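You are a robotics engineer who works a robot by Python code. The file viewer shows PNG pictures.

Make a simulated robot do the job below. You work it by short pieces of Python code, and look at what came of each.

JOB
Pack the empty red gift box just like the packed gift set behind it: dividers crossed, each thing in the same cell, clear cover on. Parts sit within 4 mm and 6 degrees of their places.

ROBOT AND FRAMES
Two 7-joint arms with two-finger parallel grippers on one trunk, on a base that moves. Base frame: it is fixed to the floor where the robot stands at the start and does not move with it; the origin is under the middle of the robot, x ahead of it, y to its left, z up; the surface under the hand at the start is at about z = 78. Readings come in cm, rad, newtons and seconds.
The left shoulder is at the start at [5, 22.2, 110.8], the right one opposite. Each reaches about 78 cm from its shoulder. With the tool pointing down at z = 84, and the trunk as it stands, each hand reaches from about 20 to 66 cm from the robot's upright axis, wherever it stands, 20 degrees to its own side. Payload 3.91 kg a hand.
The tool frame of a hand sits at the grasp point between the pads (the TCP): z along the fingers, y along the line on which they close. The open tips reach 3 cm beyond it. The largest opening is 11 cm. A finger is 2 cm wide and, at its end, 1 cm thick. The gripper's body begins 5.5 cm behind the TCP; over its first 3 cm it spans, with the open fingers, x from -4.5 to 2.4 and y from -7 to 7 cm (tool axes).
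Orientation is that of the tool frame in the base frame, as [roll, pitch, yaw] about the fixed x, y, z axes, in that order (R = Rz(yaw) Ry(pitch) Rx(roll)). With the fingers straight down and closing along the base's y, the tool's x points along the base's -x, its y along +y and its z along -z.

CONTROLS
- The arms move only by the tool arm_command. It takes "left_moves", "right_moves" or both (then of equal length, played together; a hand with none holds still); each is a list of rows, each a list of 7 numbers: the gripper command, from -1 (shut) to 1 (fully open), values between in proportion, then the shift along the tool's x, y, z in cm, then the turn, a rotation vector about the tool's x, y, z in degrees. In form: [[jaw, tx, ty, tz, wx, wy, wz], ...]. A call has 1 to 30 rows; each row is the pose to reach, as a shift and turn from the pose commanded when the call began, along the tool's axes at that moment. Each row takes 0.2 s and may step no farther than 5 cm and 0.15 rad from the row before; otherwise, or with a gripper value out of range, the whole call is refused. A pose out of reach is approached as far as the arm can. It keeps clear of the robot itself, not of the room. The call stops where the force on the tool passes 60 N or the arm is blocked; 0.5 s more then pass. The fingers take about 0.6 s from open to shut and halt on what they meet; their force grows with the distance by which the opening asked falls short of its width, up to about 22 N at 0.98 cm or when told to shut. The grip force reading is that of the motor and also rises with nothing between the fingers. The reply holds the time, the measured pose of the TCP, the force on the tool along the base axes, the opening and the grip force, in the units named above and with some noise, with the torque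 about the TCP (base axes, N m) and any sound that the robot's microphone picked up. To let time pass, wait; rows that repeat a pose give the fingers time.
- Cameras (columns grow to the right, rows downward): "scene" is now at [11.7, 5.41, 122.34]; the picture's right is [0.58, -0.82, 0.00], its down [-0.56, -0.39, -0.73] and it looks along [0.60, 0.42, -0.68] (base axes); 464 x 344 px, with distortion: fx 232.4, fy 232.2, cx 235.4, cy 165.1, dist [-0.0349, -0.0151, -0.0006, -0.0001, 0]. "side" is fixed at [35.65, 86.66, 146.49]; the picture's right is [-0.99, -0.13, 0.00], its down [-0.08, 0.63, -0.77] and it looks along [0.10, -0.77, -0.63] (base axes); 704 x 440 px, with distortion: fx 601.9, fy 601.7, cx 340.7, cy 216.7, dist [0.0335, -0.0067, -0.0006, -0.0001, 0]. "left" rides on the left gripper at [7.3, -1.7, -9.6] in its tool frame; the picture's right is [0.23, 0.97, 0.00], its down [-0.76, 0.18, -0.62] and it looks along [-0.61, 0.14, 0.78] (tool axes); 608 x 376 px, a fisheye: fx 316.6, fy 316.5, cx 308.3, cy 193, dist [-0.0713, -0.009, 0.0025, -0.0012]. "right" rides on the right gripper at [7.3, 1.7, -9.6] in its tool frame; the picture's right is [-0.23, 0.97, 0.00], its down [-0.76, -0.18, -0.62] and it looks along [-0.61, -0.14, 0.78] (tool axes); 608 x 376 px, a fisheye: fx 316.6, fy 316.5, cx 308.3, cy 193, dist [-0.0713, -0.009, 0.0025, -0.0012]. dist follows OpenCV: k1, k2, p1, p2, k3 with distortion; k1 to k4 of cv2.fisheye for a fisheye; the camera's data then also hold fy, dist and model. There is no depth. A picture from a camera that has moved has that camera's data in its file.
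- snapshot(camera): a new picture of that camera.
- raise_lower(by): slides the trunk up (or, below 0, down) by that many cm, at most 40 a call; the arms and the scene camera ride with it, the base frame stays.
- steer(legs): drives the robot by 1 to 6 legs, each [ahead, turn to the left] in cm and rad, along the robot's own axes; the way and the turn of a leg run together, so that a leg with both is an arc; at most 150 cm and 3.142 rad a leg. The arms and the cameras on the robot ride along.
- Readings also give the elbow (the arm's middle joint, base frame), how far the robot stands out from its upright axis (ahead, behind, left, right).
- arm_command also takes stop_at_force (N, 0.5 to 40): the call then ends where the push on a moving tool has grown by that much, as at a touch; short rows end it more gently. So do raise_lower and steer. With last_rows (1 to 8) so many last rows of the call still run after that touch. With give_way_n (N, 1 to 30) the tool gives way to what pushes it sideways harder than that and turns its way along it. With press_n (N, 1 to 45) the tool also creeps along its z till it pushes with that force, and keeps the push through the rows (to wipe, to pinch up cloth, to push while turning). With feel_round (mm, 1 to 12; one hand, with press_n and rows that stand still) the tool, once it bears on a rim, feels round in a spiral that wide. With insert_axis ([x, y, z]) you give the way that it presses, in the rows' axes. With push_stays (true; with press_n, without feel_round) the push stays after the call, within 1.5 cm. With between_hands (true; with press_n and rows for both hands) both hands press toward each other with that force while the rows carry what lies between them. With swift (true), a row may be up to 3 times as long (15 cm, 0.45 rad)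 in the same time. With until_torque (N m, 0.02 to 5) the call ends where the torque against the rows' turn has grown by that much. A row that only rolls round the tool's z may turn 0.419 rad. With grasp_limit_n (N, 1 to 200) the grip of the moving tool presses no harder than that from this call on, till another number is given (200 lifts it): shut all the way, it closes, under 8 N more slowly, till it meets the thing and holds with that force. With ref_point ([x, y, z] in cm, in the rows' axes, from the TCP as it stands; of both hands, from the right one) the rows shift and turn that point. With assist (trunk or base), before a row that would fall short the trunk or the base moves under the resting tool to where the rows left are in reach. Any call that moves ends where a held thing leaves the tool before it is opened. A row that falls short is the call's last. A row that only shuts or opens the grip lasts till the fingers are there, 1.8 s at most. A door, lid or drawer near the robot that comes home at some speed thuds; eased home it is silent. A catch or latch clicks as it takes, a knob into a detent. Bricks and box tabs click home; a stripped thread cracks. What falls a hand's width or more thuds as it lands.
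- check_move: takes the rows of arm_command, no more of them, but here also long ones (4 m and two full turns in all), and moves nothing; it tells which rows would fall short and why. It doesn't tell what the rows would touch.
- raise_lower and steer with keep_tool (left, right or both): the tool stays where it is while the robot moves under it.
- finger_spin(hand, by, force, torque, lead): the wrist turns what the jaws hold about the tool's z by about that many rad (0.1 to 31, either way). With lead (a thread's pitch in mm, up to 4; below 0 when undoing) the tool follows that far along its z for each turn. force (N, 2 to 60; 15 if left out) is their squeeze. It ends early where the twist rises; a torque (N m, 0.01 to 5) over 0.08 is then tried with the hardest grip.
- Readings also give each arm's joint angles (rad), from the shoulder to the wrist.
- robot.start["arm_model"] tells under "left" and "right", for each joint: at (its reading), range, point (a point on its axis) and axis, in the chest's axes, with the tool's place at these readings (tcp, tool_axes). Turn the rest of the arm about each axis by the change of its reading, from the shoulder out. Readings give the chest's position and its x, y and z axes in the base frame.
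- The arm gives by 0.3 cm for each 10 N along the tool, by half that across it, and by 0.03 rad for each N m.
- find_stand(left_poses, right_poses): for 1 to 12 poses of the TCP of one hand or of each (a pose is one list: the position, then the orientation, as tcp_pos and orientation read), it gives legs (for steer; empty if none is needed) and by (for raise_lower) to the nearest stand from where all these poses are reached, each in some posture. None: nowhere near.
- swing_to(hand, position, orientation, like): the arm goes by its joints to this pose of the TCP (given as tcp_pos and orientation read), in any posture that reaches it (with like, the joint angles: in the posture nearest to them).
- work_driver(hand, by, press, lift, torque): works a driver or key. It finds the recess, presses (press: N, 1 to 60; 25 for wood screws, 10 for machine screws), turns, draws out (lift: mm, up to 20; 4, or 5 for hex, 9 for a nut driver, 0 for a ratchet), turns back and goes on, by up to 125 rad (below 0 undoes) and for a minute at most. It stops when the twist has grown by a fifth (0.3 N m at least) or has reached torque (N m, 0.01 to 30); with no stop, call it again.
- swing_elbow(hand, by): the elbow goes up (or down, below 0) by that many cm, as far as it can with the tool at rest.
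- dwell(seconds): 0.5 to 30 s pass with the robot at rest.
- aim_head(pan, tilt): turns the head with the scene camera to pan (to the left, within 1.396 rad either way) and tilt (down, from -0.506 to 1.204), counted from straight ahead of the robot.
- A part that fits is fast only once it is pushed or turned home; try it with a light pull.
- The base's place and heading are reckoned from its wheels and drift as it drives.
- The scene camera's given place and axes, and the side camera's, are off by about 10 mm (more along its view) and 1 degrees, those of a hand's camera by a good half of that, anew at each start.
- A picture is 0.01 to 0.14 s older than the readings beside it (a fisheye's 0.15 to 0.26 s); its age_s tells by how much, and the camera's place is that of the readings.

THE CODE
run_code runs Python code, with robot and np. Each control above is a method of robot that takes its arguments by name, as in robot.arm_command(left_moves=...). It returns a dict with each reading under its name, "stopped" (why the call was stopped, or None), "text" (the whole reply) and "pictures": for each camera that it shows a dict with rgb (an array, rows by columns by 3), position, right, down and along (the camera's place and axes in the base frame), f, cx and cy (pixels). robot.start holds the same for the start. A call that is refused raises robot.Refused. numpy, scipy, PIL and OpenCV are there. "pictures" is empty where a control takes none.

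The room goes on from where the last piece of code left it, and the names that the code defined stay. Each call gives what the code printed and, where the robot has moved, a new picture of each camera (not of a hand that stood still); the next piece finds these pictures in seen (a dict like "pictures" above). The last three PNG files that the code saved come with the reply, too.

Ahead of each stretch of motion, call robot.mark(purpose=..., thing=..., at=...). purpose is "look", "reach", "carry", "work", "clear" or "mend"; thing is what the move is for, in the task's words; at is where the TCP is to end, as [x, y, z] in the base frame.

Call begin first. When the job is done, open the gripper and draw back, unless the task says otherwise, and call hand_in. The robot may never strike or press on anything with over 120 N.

Request:
begin()

```text
The code runs in /workdir/runs/start0.
t: 0.0
left_tcp_pos: [36.63, 42.36, 110.67]
left_orientation: [3.141, 0.0, -3.14]
left_contact_force: [0.2, -0.2, -0.4]
left_ft_torque: [0.0, 0.03, 0.05]
left_opening: 10.99
left_grip_force: 0.1
left_joint angles: [-0.117, 2.073, 0.328, 1.688, 2.091, -1.684, 0.26]
left_elbow: [8.59, 47.84, 125.42]
right_tcp_pos: [40.29, 2.19, 112.12]
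right_orientation: [3.14, 0.001, -3.141]
right_contact_force: [-0.1, 0.1, -0.7]
right_ft_torque: [0.02, 0.04, 0.02]
right_opening: 10.99
right_grip_force: 0.0
right_joint angles: [1.902, 0.122, -1.309, 1.396, -1.281, 1.911, -1.773]
right_elbow: [33.05, -23.87, 121.44]
trunk travel left (down, up): [-35.0, 13.2]
robot x, y, heading: [-0.16, -0.01, 0.006]
stands out: [44.8, 29.3, 54.8, 30.3]
chest position: [0.04, 0.03, 110.81]
chest axes: [[1.0, 0.0, 0.0], [0.0, 1.0, 0.0], [0.0, 0.0, 1.0]]
head pan, tilt: [0.613, 0.747]
at 0 s; pictures: scene, right, left, side
```

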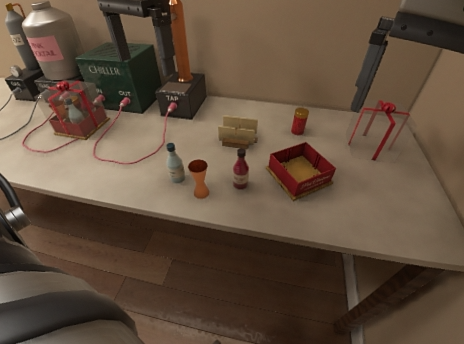

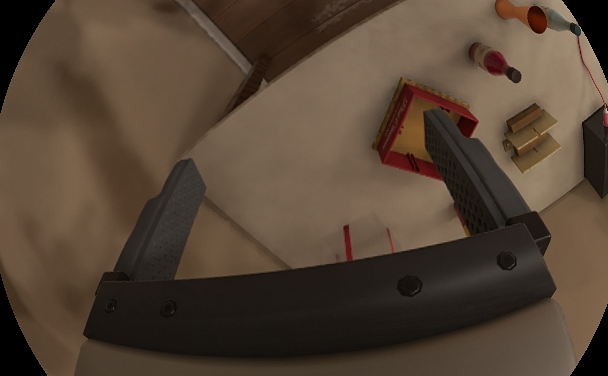

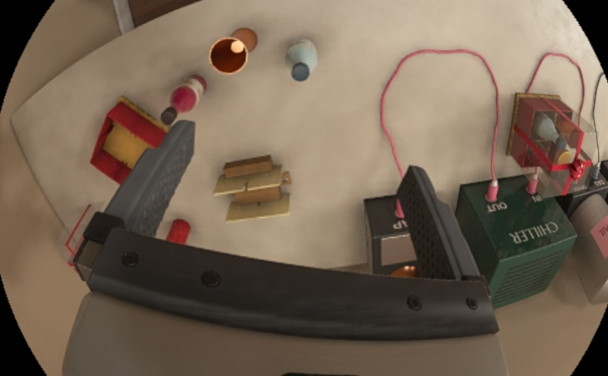

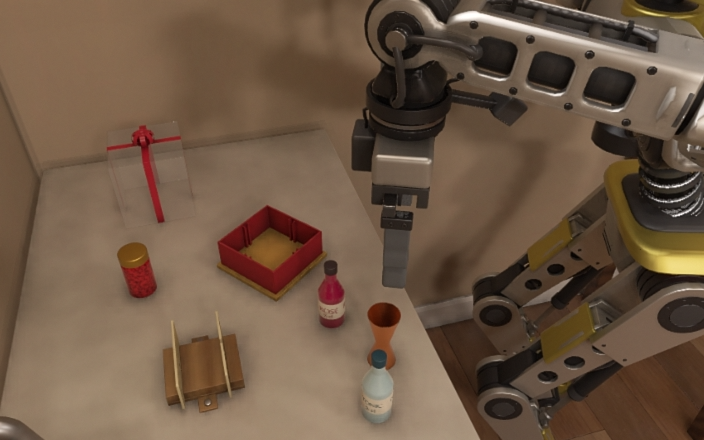

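```python
import numpy as np, cv2, os, pickle
from PIL import Image
print(os.getcwd())
S=robot.start
print(S.keys())
for k,v in S['pictures'].items():
    print(k,{a:(b if a!='rgb' else b.shape) for a,b in v.items()})
print(S['arm_model'])
def up(img,box=None,s=3,name='a.png'):
    if box is not None:
        x0,y0,x1,y1=box; img=img[y0:y1,x0:x1]
    im=cv2.resize(img,None,fx=s,fy=s,interpolation=cv2.INTER_CUBIC)
    Image.fromarray(im).save(name)
P0=S['pictures']
up(P0['scene']['rgb'],(0,0,464,250),3,'a.png')
up(P0['left']['rgb'],(488,60,608,220),7,'b.png')
up(P0['side']['rgb'],(80,100,440,440),3,'c.png')
```

```text
/workdir/runs/start0
dict_keys(['stopped', 'text', 't', 'left_tcp_pos', 'left_orientation', 'left_contact_force', 'left_ft_torque', 'left_opening', 'left_grip_force', 'left_joint angles', 'left_elbow', 'right_tcp_pos', 'right_orientation', 'right_contact_force', 'right_ft_torque', 'right_opening', 'right_grip_force', 'right_joint angles', 'right_elbow', 'trunk travel left (down, up)', 'robot x, y, heading', 'stands out', 'chest position', 'chest axes', 'head pan, tilt', 'pictures', 'arm_model'])
scene {'position': array([ 11.7 ,   5.41, 122.34]), 'right': array([ 0.5752, -0.818 ,  0.    ]), 'down': array([-0.5558, -0.3908, -0.7337]), 'along': array([ 0.6002,  0.422 , -0.6795]), 'f': 232.4, 'cx': 235.4, 'cy': 165.1, 'fy': 232.2, 'dist': array([-0.0349, -0.0151, -0.0006, -0.0001,  0.    ]), 'model': 'radial', 'age_s': 0.048, 'rgb': (344, 464, 3)}
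right {'position': array([ 32.97,   3.85, 121.63]), 'right': array([ 2.288e-01,  9.735e-01, -2.000e-04]), 'down': array([ 0.7613, -0.1788,  0.6233]), 'along': array([ 0.6067, -0.1427, -0.7819]), 'f': 316.6, 'cx': 308.3, 'cy': 193.0, 'fy': 316.5, 'dist': array([-0.0713, -0.009 ,  0.0025, -0.0012]), 'model': 'fisheye', 'age_s': 0.174, 'rgb': (376, 608, 3)}
left {'position': array([ 29.6 ,  40.65, 120.28]), 'right': array([-2.275e-01,  9.737e-01, -3.000e-04]), 'down': array([0.7609, 0.178 , 0.6239]), 'along': array([ 0.6077,  0.1417, -0.7814]), 'f': 316.6, 'cx': 308.3, 'cy': 193.0, 'fy': 316.5, 'dist': array([-0.0713, -0.009 ,  0.0025, -0.0012]), 'model': 'fisheye', 'age_s': 0.228, 'rgb': (376, 608, 3)}
side {'position': array([ 35.65,  86.66, 146.49]), 'right': array([-0.991 , -0.1338,  0.    ]), 'down': array([-0.0848,  0.628 , -0.7736]), 'along': array([ 0.1035, -0.7666, -0.6337]), 'f': 601.9, 'cx': 340.7, 'cy': 216.7, 'fy': 601.7, 'dist': array([ 0.0335, -0.0067, -0.0006, -0.0001,  0.    ]), 'model': 'radial', 'age_s': 0.105, 'rgb': (440, 704, 3)}
{'left': {'at': [-0.11764, 2.07258, 0.32882, 1.68721, 2.0916, -1.68442, 0.26075], 'range': [[-1.15192, 2.96706], [-0.40143, 2.56563], [-2.56563, 2.56563], [0.03491, 2.51327], [-2.86234, 2.86234], [-2.00713, 2.00713], [-3.00197, 3.00197]], 'point': [[5.0, 15.78, 0.0], [5.0, 22.22, 0.0], [5.5, 30.05, 4.26], [8.63, 48.0, 14.56], [17.81, 47.35, 16.59], [36.61, 42.33, 18.81], [36.61, 42.33, 13.31]], 'axis': [[0.0, -1.0, 0.0], [0.9931, 0.0, -0.1174], [-0.0565, -0.8767, -0.4777], [0.2232, 0.4553, -0.8619], [-0.96, 0.2561, -0.1134], [-0.2578, -0.9662, 0.0002], [0.0, 0.0002, 1.0]], 'slides': [False, False, False, False, False, False, False], 'tcp': [36.61, 42.33, -0.19], 'tool_axes': [[-1.0, 0.0, 0.0], [0.0, 1.0, -0.0002], [0.0, -0.0002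, -1.0]]}, 'right': {'at': [1.90223, 0.12252, -1.3097, 1.39609, -1.28125, 1.91148, -1.77378], 'range': [[-1.15192, 2.96706], [-0.40143, 2.56563], [-2.56563, 2.56563], [0.03491, 2.51327], [-2.86234, 2.86234], [-2.00713, 2.00713], [-3.00197, 3.00197]], 'point': [[5.0, -15.78, 0.0], [5.0, -22.22, 0.0], [13.38, -23.31, 2.88], [32.98, -23.94, 10.18], [36.58, -16.01, 13.8], [40.3, 2.07, 20.34], [40.3, 2.07, 14.84]], 'axis': [[0.0, -1.0, 0.0], [0.3255, 0.0, -0.9456], [0.9385, -0.1221, 0.323], [-0.3442, -0.2561, 0.9033], [0.1903, 0.9231, 0.3343], [-0.9794, 0.2019, 0.0001], [0.0, 0.0002, -1.0]], 'slides': [False, False, False, False, False, False, False], 'tcp': [40.3, 2.07, 1.34], 'tool_axes': [[-1.0, 0.0003, 0.0], [0.0003, 1.0, 0.0002], [0.0, 0.0002, -1.0]]}}
at 0 s; pictures: a.png, b.png, c.png
```

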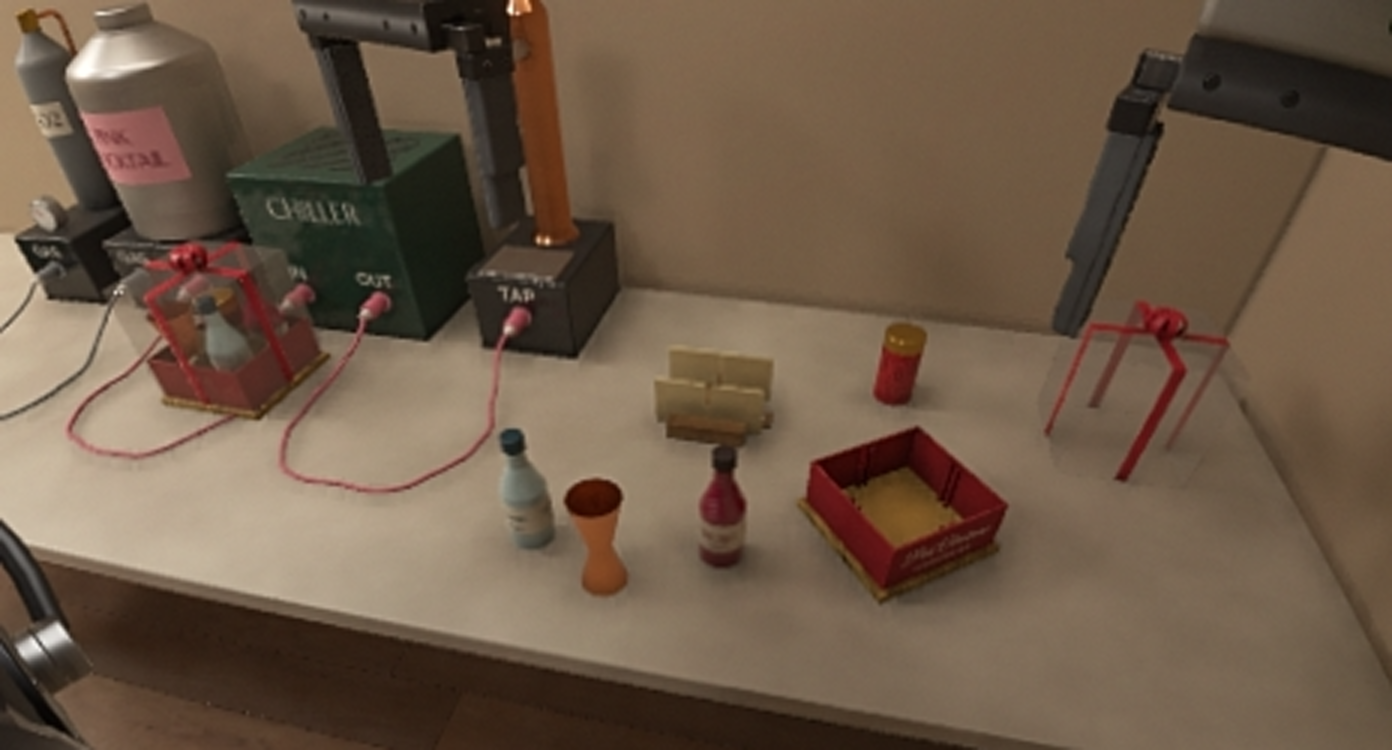

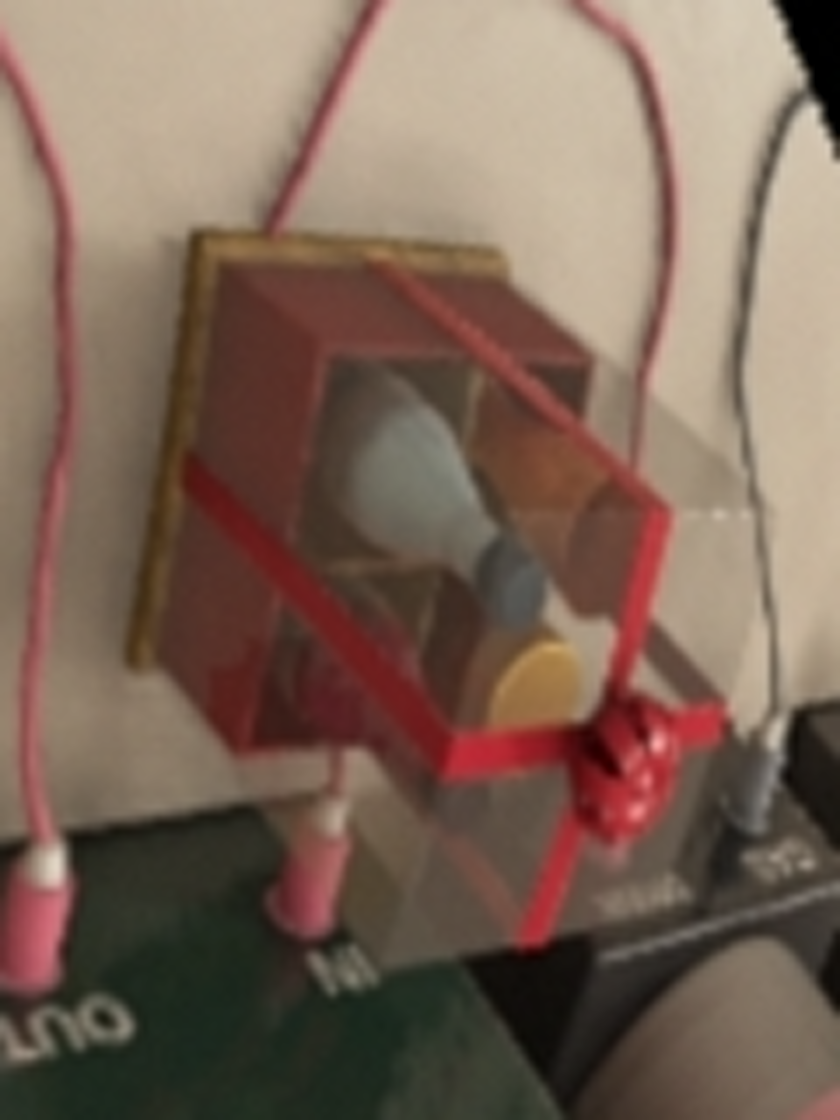

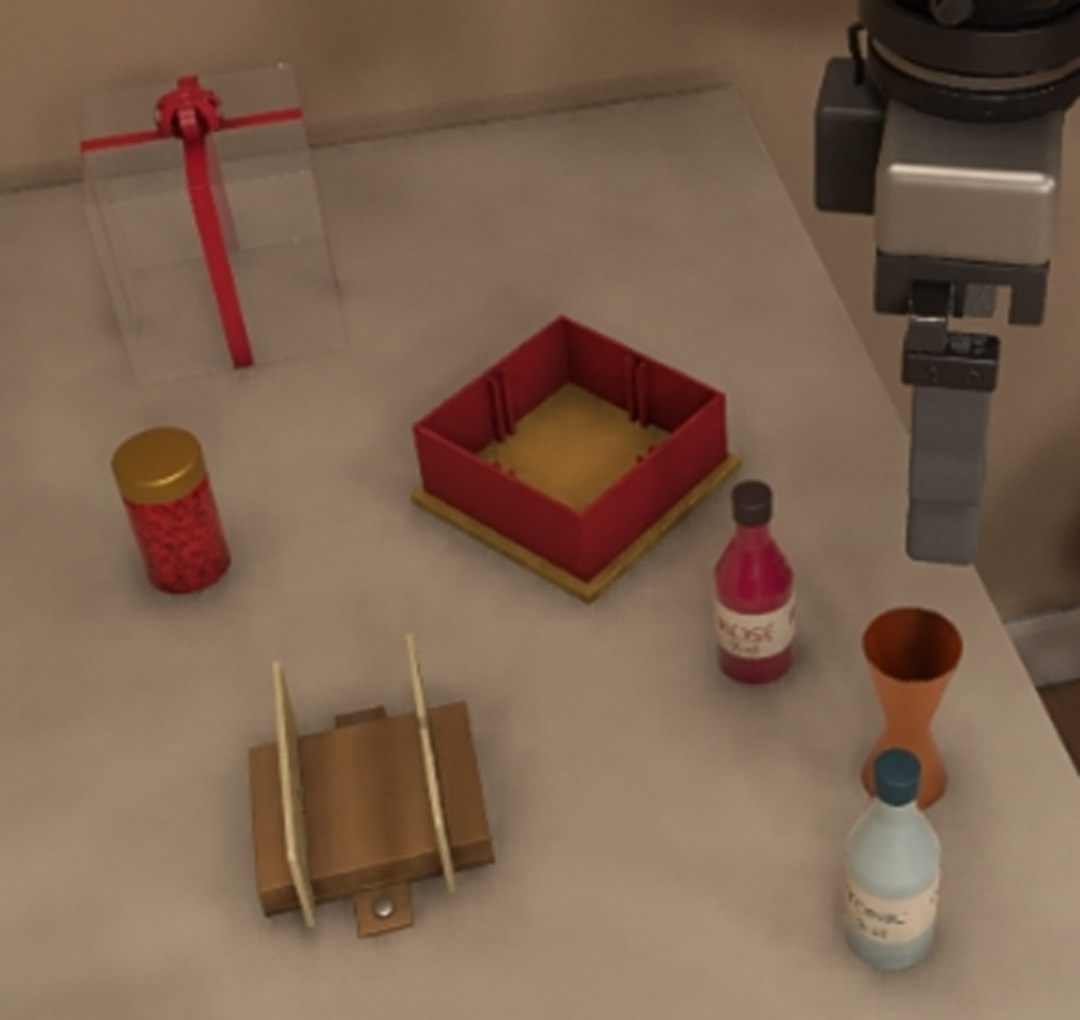

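```python
from scipy.spatial.transform import Rotation as Rot
from scipy.optimize import least_squares
def Kmat(c): return np.array([[c['f'],0,c['cx']],[0,c['fy'],c['cy']],[0,0,1.]])
def camR(c):
    R=np.array([c['right'],c['down'],c['along']],float).T
    u,s,vt=np.linalg.svd(R); return u@vt
def proj(c,P):
    P=np.atleast_2d(np.array(P,float)); q=(P-c['position'])@camR(c)
    d=c['dist']
    if c['model']=='fisheye':
        r=np.hypot(q[:,0],q[:,1]); th=np.arctan2(r,q[:,2])
        td=th*(1+d[0]*th**2+d[1]*th**4+d[2]*th**6+d[3]*th**8)
        x=q[:,0]/np.maximum(r,1e-9)*td; y=q[:,1]/np.maximum(r,1e-9)*td
    else:
        a=q[:,0]/q[:,2]; b=q[:,1]/q[:,2]; r2=a*a+b*b
        k=1+d[0]*r2+d[1]*r2**2+d[4]*r2**3
        x=a*k+2*d[2]*a*b+d[3]*(r2+2*a*a); y=b*k+d[2]*(r2+2*b*b)+2*d[3]*a*b
    return np.c_[c['f']*x+c['cx'],c['fy']*y+c['cy']]
def ray(c,uv):
    uv=np.atleast_2d(np.array(uv,float)); d=np.array(c['dist'],float)
    if c['model']=='fisheye':
        x=(uv[:,0]-c['cx'])/c['f']; y=(uv[:,1]-c['cy'])/c['fy']; td=np.hypot(x,y); th=td.copy()
        for _ in range(30):
            f=th*(1+d[0]*th**2+d[1]*th**4+d[2]*th**6+d[3]*th**8)-td
            fp=1+3*d[0]*th**2+5*d[1]*th**4+7*d[2]*th**6+9*d[3]*th**8
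            th-=f/fp
        q=np.c_[x/np.maximum(td,1e-9)*np.sin(th),y/np.maximum(td,1e-9)*np.sin(th),np.cos(th)]
    else:
        n=cv2.undistortPoints(uv.reshape(-1,1,2),Kmat(c),d).reshape(-1,2)
        q=np.c_[n,np.ones(len(n))]; q/=np.linalg.norm(q,axis=1)[:,None]
    return q@camR(c).T
def onz(c,uv,z):
    r=ray(c,uv); t=(z-c['position'][2])/r[:,2]; return c['position']+r*t[:,None]
def tri(obs):
    A=np.zeros((3,3));b=np.zeros(3);L=[]
    for c,uv in obs:
        r=ray(c,uv)[0]; M=np.eye(3)-np.outer(r,r); A+=M; b+=M@c['position']; L.append((M,c['position']))
    p=np.linalg.solve(A,b); return p,[round(float(np.linalg.norm(M@(p-o))),2) for M,o in L]
def snap(cam,n=6):
    ims=[];ps=[]
    for i in range(n):
        r=robot.snapshot(camera=cam); c=r['pictures'][cam]; ims.append(c['rgb'].astype(np.float32)); ps.append(c)
    c=dict(c); c['rgb']=np.clip(np.mean(ims,0)+.5,0,255).astype(np.uint8); c['fl']=np.mean(ims,0)
    for k in ['position','right','down','along']: c[k]=np.mean([p[k] for p in ps],0)
    return c
def show(c,box=None,s=4,name='a.png',pts=None,lines=None,grid=10,gain=1.0,gam=1.0):
    img=c.get('fl',c['rgb']).astype(np.float32)
    if box is None: box=(0,0,img.shape[1],img.shape[0])
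    x0,y0,x1,y1=box; img=img[y0:y1,x0:x1]
    im=cv2.resize(img,None,fx=s,fy=s,interpolation=cv2.INTER_CUBIC)
    im=(255*np.clip(im*gain/255,0,1)**gam).astype(np.uint8).copy()
    T=lambda u,v:(int(round((u-x0+.5)*s-.5)),int(round((v-y0+.5)*s-.5)))
    if grid:
        for u in range((x0//grid+1)*grid,x1,grid):
            p=T(u,y0); cv2.line(im,(p[0],0),(p[0],8),(255,255,0),1); 
            if (u//grid)%2==0: cv2.putText(im,str(u),(p[0]-12,20),0,.4,(255,255,0),1)
        for v in range((y0//grid+1)*grid,y1,grid):
            p=T(x0,v); cv2.line(im,(0,p[1]),(8,p[1]),(255,255,0),1)
            if (v//grid)%2==0: cv2.putText(im,str(v),(10,p[1]+4),0,.4,(255,255,0),1)
    if lines is not None:
        for a,b in lines:
            q=proj(c,np.linspace(a,b,12))
            for i in range(11): cv2.line(im,T(*q[i]),T(*q[i+1]),(0,255,0),1,cv2.LINE_AA)
    if pts is not None:
        for q in proj(c,pts): cv2.circle(im,T(*q),2,(0,255,255),-1)
    Image.fromarray(im).save(name)
def px(box,s,X,Y): return ((X+.5)/s-.5+box[0],(Y+.5)/s-.5+box[1])
A0={k:snap(k,8) for k in ['scene','side','left','right']}
show(A0['scene'],(25,65,125,150),10,'a.png',gam=.8)
show(A0['left'],(200,140,310,240),9,'b.png',gam=.8)
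show(A0['scene'],(200,95,350,210),8,'c.png',gam=.8)
```

```text
at 0 s; pictures: a.png, b.png, c.png
```

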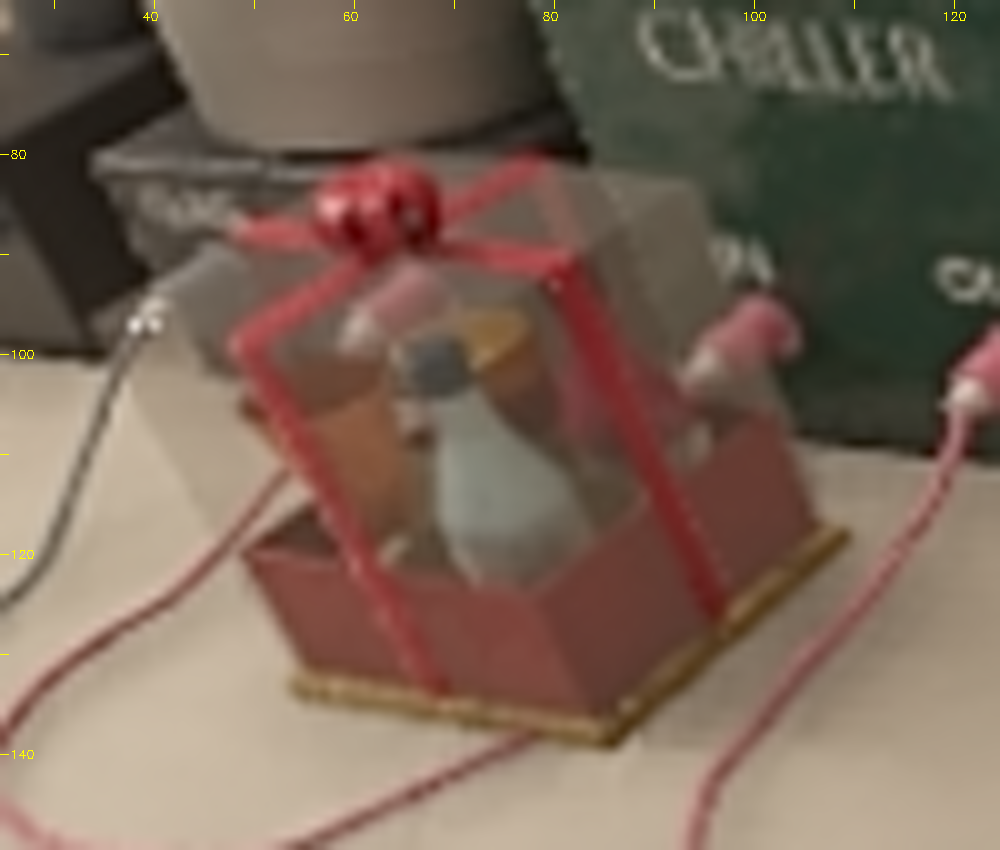

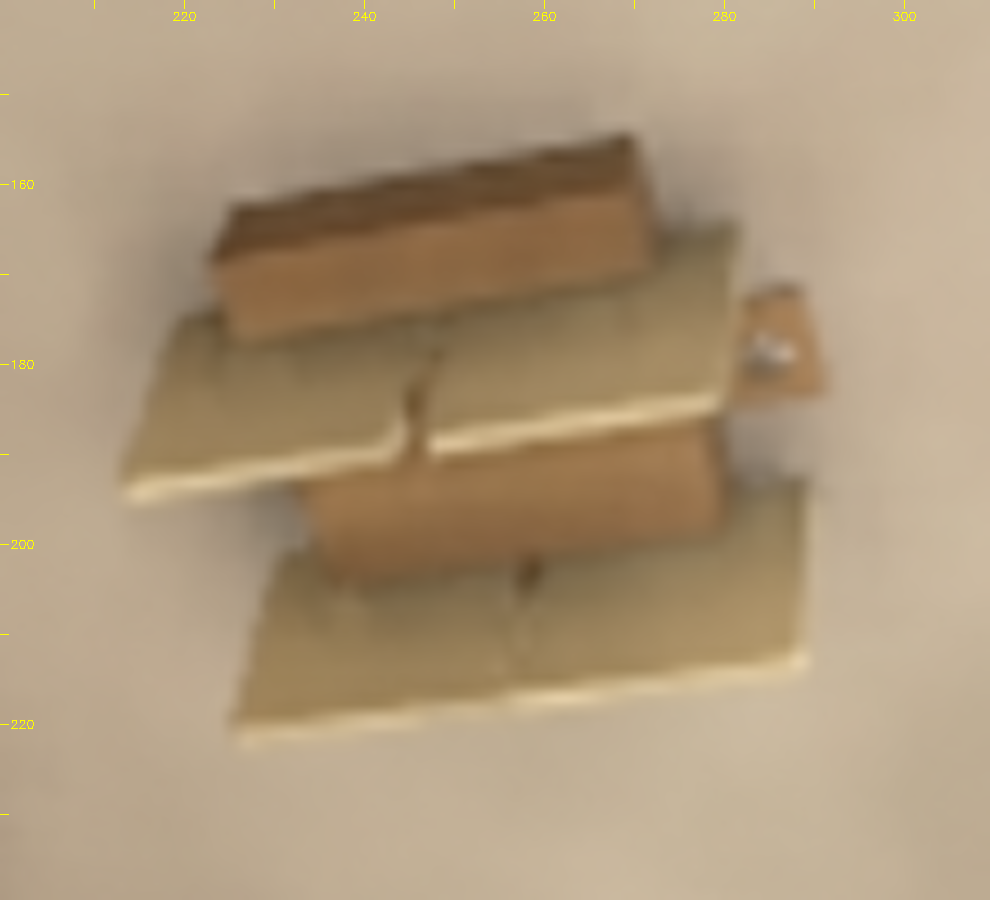

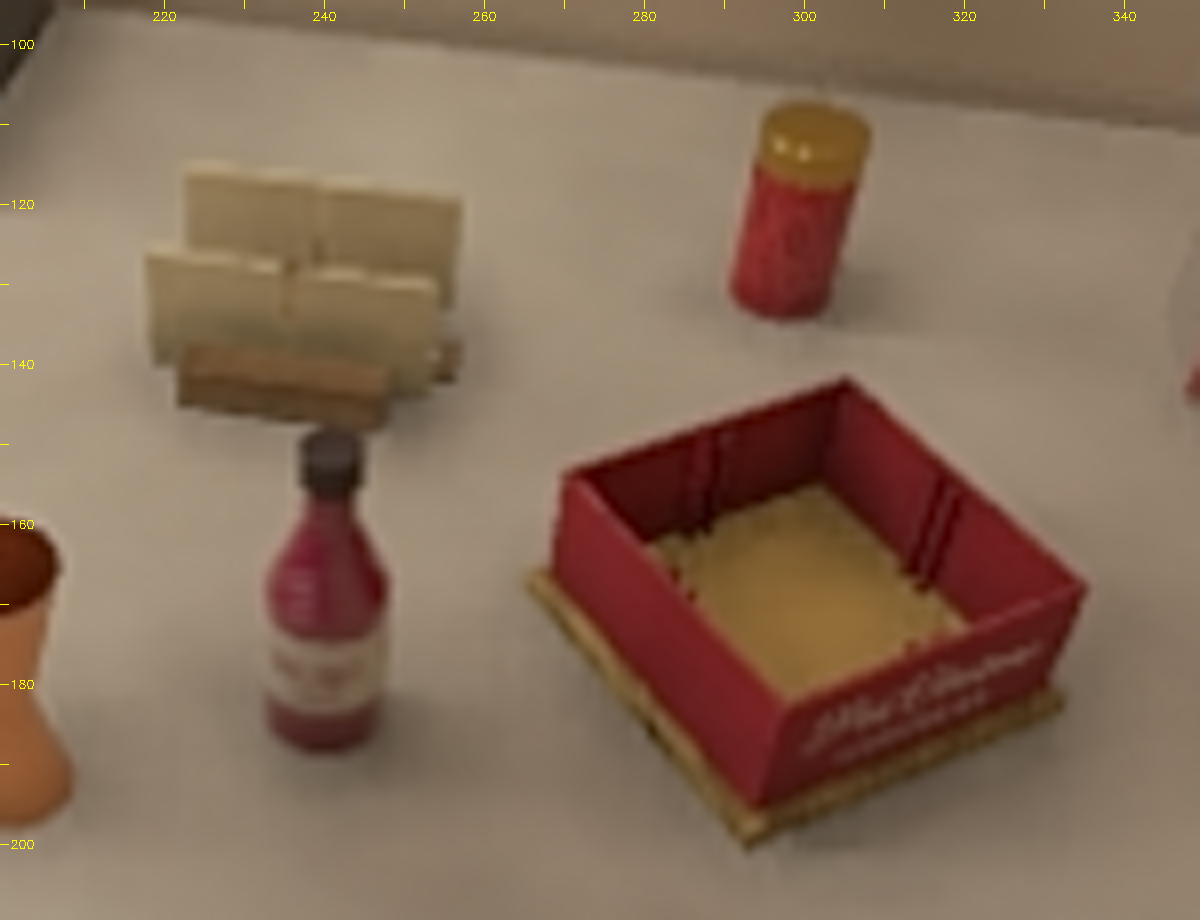

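```python
show(A0['side'],(205,195,345,310),8,'a.png',gam=.8)
show(A0['right'],(360,60,500,195),8,'b.png',gam=.7)
show(A0['left'],(80,15,330,195),5,'c.png',gam=.8)
```

```text
at 0 s; pictures: a.png, b.png, c.png
```

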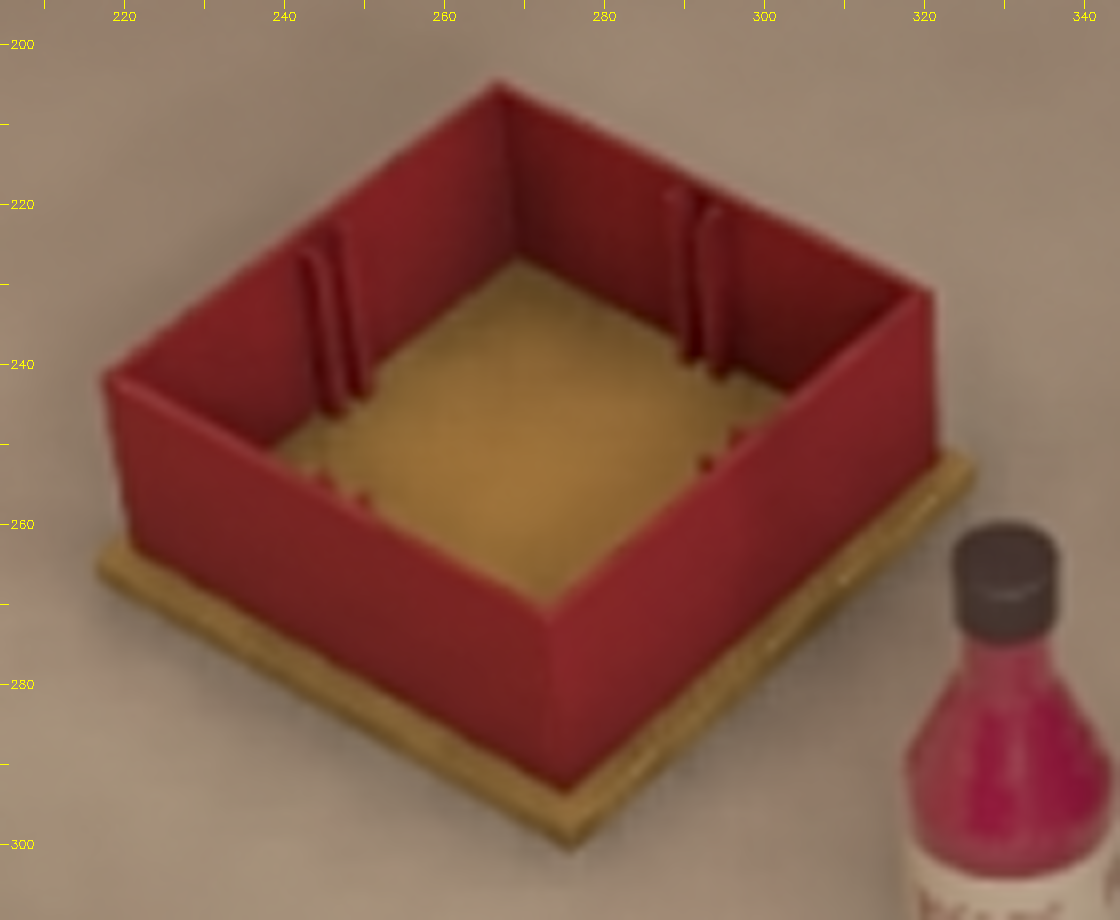

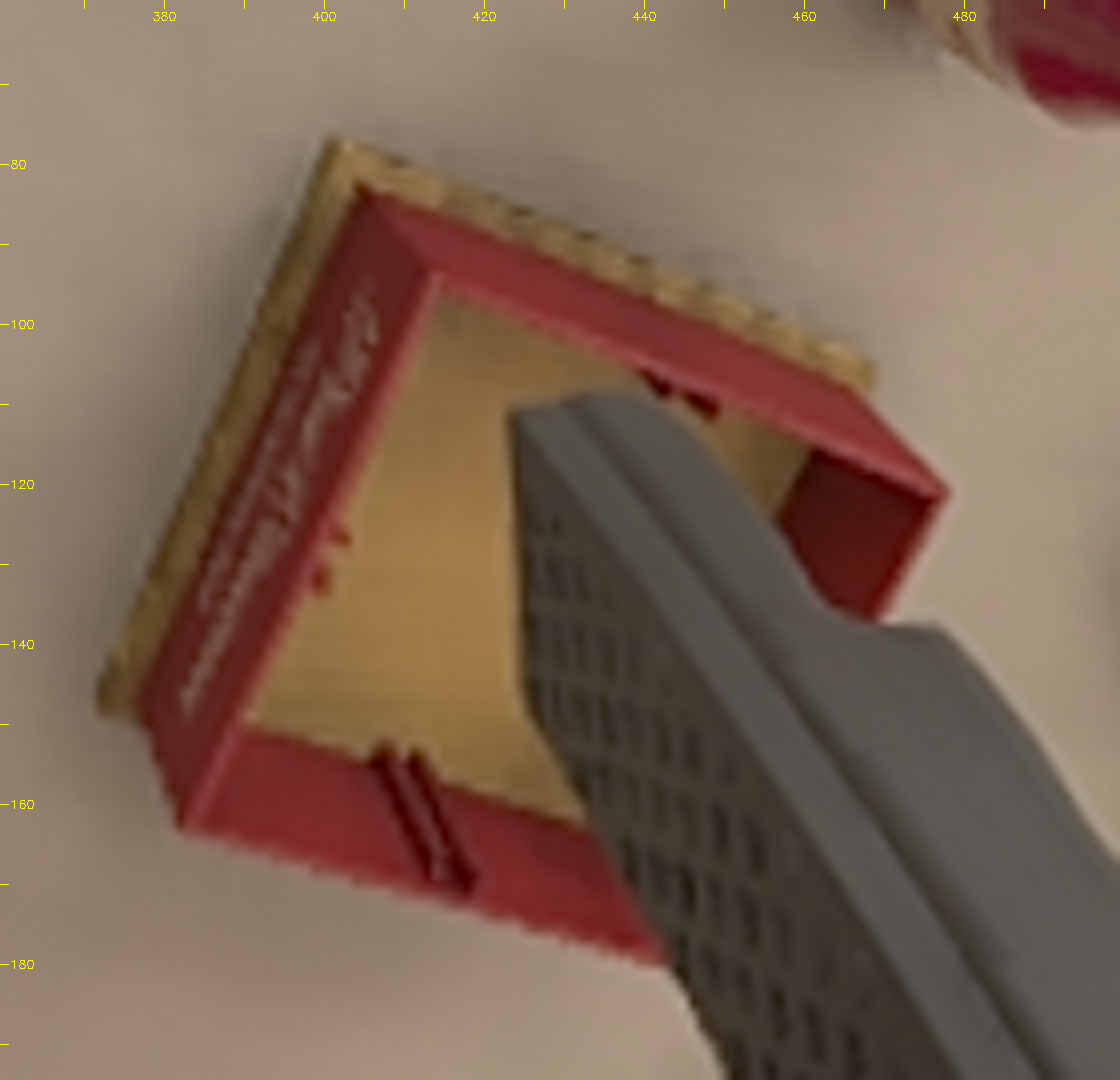

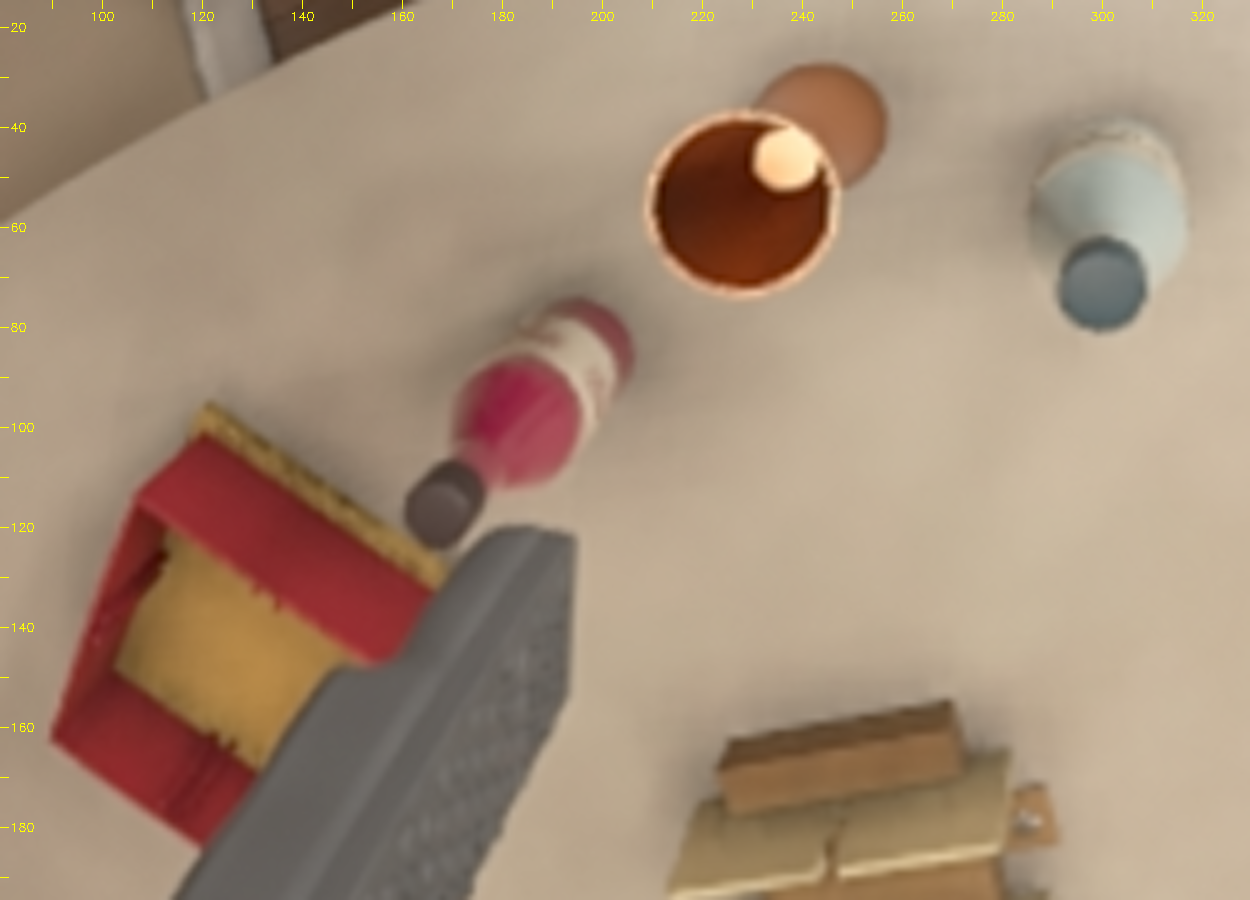

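```python
show(A0['side'],(150,300,260,420),8,'a.png',gam=.8)
show(A0['side'],(95,110,215,240),8,'b.png',gain=1.3)
show(A0['left'],(495,80,608,205),8,'c.png',gam=.8)
```

```text
at 0 s; pictures: a.png, b.png, c.png
```

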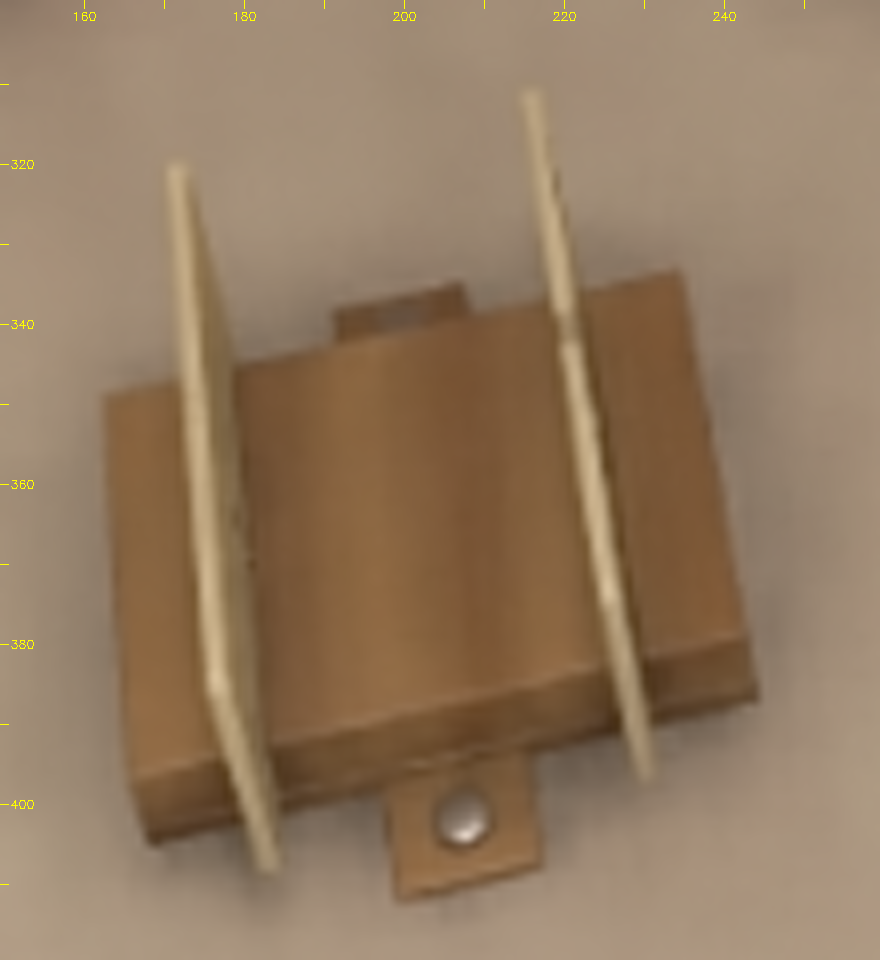

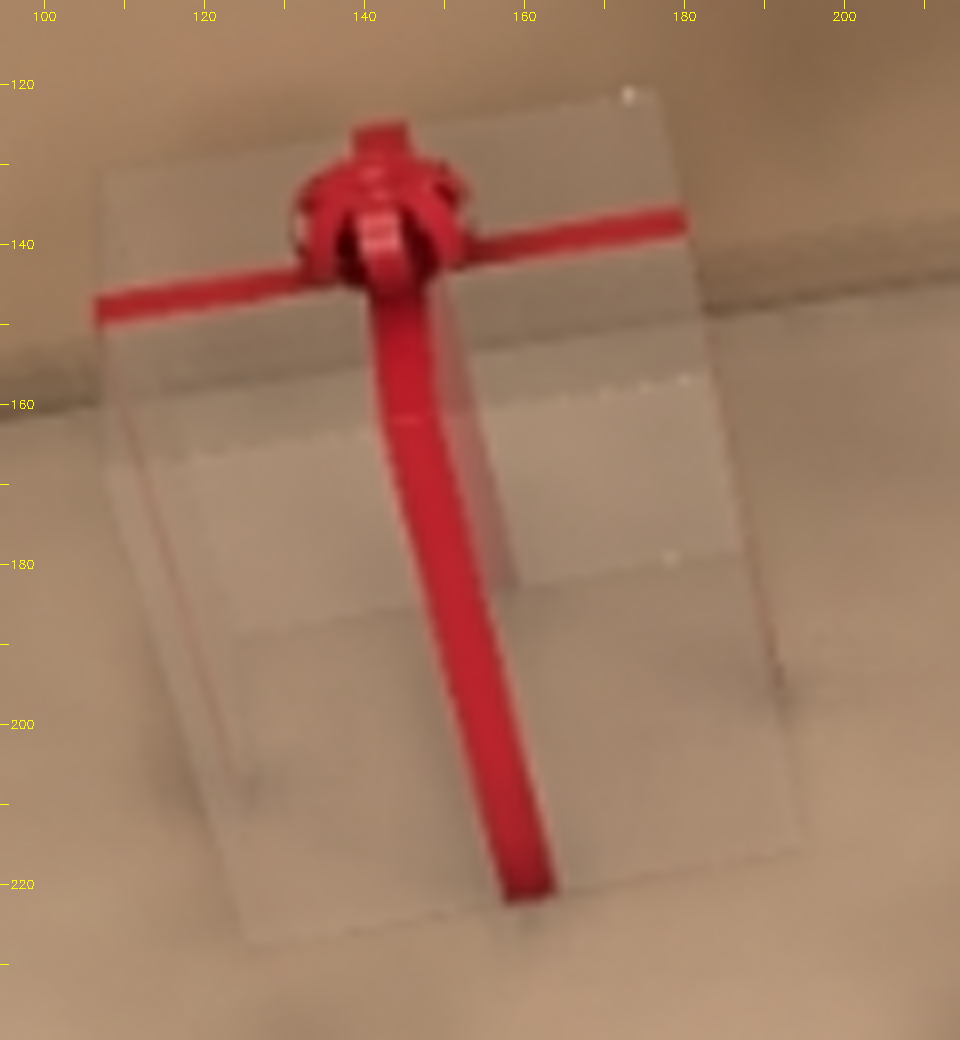

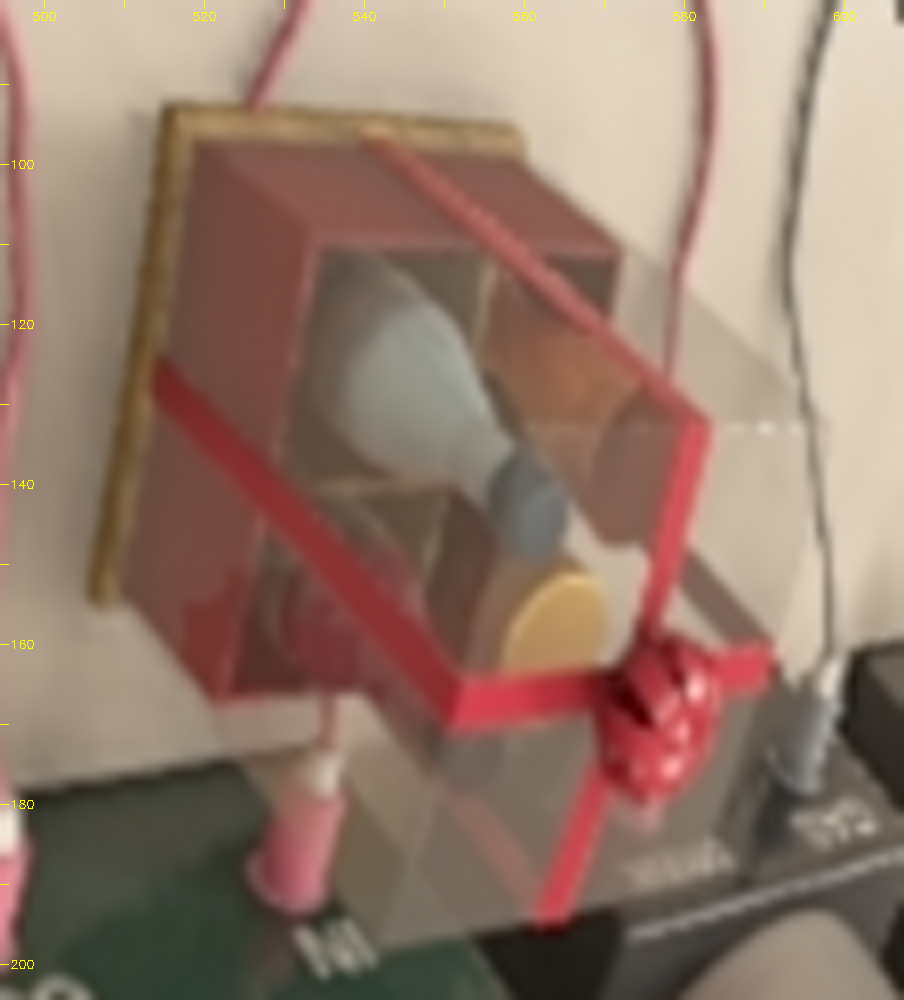

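```python
np.set_printoptions(precision=2,suppress=True,linewidth=160)
sS=lambda X,Y:px((200,95,350,210),8,X,Y)   # scene crop
dB=lambda X,Y:px((205,195,345,310),8,X,Y)  # side crop of box
rB=lambda X,Y:px((360,60,500,195),8,X,Y)
lB=lambda X,Y:px((80,15,330,195),5,X,Y)
dR=lambda X,Y:px((150,300,260,420),8,X,Y)
lR=lambda X,Y:px((200,140,310,240),9,X,Y)
dC=lambda X,Y:px((95,110,215,240),8,X,Y)
lM=lambda X,Y:px((495,80,608,205),8,X,Y)
sM=lambda X,Y:px((25,65,125,150),10,X,Y)
OBS={
 'bt_near':{'scene':sS(783,712),'side':dB(934,290),'right':rB(432,277),'left':lB(137,494)},
 'bt_right':{'scene':sS(1087,587),'side':dB(498,79),'right':rB(179,828),'left':lB(50,738)},
 'bt_far':{'scene':sS(847,377),'side':dB(102,376)},
 'bt_left':{'scene':sS(565,475),'side':dB(550,615),'right':rB(951,490)},
 'bp_near':{'scene':sS(748,848),'right':rB(333,136),'left':lB(210,400)},
 'd1_topR':{'scene':sS(436,283),'side':dR(531,92),'left':lR(124,495)},
 'd1_topL':{'scene':sS(146,250),'side':dR(610,605),'left':lR(724,401)},
 'd2_topR':{'scene':sS(462,198),'side':dR(177,165),'left':lR(234,740)},
 'd2_topL':{'scene':sS(185,167),'side':dR(219,690),'left':lR(808,661)},
 'rosecap':{'scene':sS(333,449),'side':dB(1005,557),'left':lB(437,518)},
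 'screw':{'side':dR(463,817),'left':lR(772,352)},
 'm_topnear':{'scene':sM(535,597),'left':lM(312,240)},
 'm_topleft':{'scene':sM(242,552),'left':lM(620,250)},
 'm_topright':{'scene':sM(770,405),'left':lM(217,697)},
 'm_plnear':{'scene':sM(612,748),'left':lM(165,102)},
 'm_plleft':{'scene':sM(290,690),'left':lM(520,128)},
 'm_plright':{'scene':sM(850,537),'left':lM(88,603)},
 'm_bow':{'scene':sM(378,208),'left':lM(660,722)},
}
for k,o in OBS.items():
    print(k,*tri([(A0[c],uv) for c,uv in o.items()]))
print('jar top',tri([(A0['scene'],sS(817,130)),(A0['side'],(133,253))]))
print('jigger top',tri([(A0['scene'],(198,165.5)),(A0['side'],(384,315)),(A0['left'],lB(742,203))]))
print('tonic top',tri([(A0['scene'],(170.5,146)),(A0['side'],(379,357)),(A0['left'],lB(1103,288))]))
print('bow',tri([(A0['scene'],(387.5,107.5)),(A0['side'],dC(381,220))]))
print('rib bottom',tri([(A0['scene'],(349,144.5)),(A0['side'],dC(530,900))]))
```

```text
bt_near [49.28 14.49 83.58] [0.22, 0.75, 0.23, 0.85]
bt_right [59.37  8.94 83.58] [0.15, 0.61, 0.28, 0.7]
bt_far [64.42 19.12 83.68] [0.21, 0.21]
bt_left [54.45 24.51 83.71] [0.02, 0.36, 0.35]
bp_near [49.   14.26 77.83] [0.25, 0.27, 0.51]
d1_topR [60.55 33.36 84.27] [0.15, 0.58, 0.48]
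d1_topL [56.34 43.18 84.16] [0.07, 0.68, 0.63]
d2_topR [66.01 35.59 84.18] [0.2, 0.6, 0.42]
d2_topL [61.69 45.5  84.18] [0.15, 0.59, 0.46]
rosecap [45.67 27.83 89.44] [0.28, 0.64, 0.79]
screw [59.07 44.04 79.  ] [0.52, 0.52]
m_topnear [33.06 77.21 84.71] [0.89, 0.89]
m_topleft [28.93 87.64 84.64] [1.03, 1.03]
m_topright [42.37 78.74 86.55] [0.71, 0.71]
m_plnear [32.67 76.17 79.79] [0.82, 0.82]
m_plleft [28.08 87.74 79.89] [1.0, 1.0]
m_plright [43.6  79.54 80.81] [0.8, 0.8]
m_bow [35.97 83.71 94.21] [0.99, 0.99]
jar top (array([75.14, 25.43, 85.97]), [0.42, 0.42])
jigger top (array([37.86, 34.01, 87.36]), [0.15, 0.79, 0.85])
tonic top (array([37.84, 42.1 , 89.2 ]), [0.14, 0.76, 0.89])
bow (array([80.93,  3.83, 91.89]), [0.09, 0.09])
rib bottom (array([78.42,  9.34, 78.14]), [0.31, 0.31])
at 0 s; pictures: none, as the robot has not moved
```

```python
c=A0['scene']
print('table front edge',onz(c,[(10,183),(150,211),(300,242),(455,270)],78))
print('table back edge',onz(c,[(210,96),(300,104),(400,110)],78))
print('table right edge',onz(c,[(415,135),(460,218)],78))
c=A0['side']
print('side: edge',onz(c,[(325,130),(400,280),(478,438),(42,170),(3,400)],78))
s3=lambda X,Y:px((0,0,464,250),3,X,Y)
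print('chiller base',onz(A0['scene'],[s3(428,338),s3(300,325)],78))
print('tap base',onz(A0['scene'],[s3(575,356),s3(482,345),s3(620,290)],78))
print('chiller top FR',tri([(A0['scene'],s3(387,190)),(A0['left'],(484,254))]))
show(A0['left'],(340,150,608,340),4,'a.png',gam=.7,grid=20)
show(A0['side'],(400,100,704,440),3,'b.png',gam=.7,grid=20)
show(A0['scene'],(0,0,464,344),2.5,'c.png',gam=.7,grid=20)
```

```text
table front edge [[  9.61  79.03  78.  ]
 [ 26.56  40.15  78.  ]
 [ 39.32   8.4   78.  ]
 [ 50.81 -20.2   78.  ]]
table back edge [[ 79.4   65.92  78.  ]
 [ 94.62  32.52  78.  ]
 [113.77  -1.46  78.  ]]
table right edge [[ 97.98  -8.09  78.  ]
 [ 66.28 -21.07  78.  ]]
side: edge [[ 54.21 -25.26  78.  ]
 [ 35.36  18.29  78.  ]
 [ 24.27  44.28  78.  ]
 [106.95  -2.67  78.  ]
 [ 85.22  46.89  78.  ]]
chiller base [[54.63 78.37 78.  ]
 [47.22 95.26 78.  ]]
tap base [[62.02 60.18 78.  ]
 [57.36 71.41 78.  ]
 [78.3  66.98 78.  ]]
chiller top FR (array([ 47.79,  65.13, 101.03]), [0.65, 0.65])
at 0 s; pictures: a.png, b.png, c.png
```

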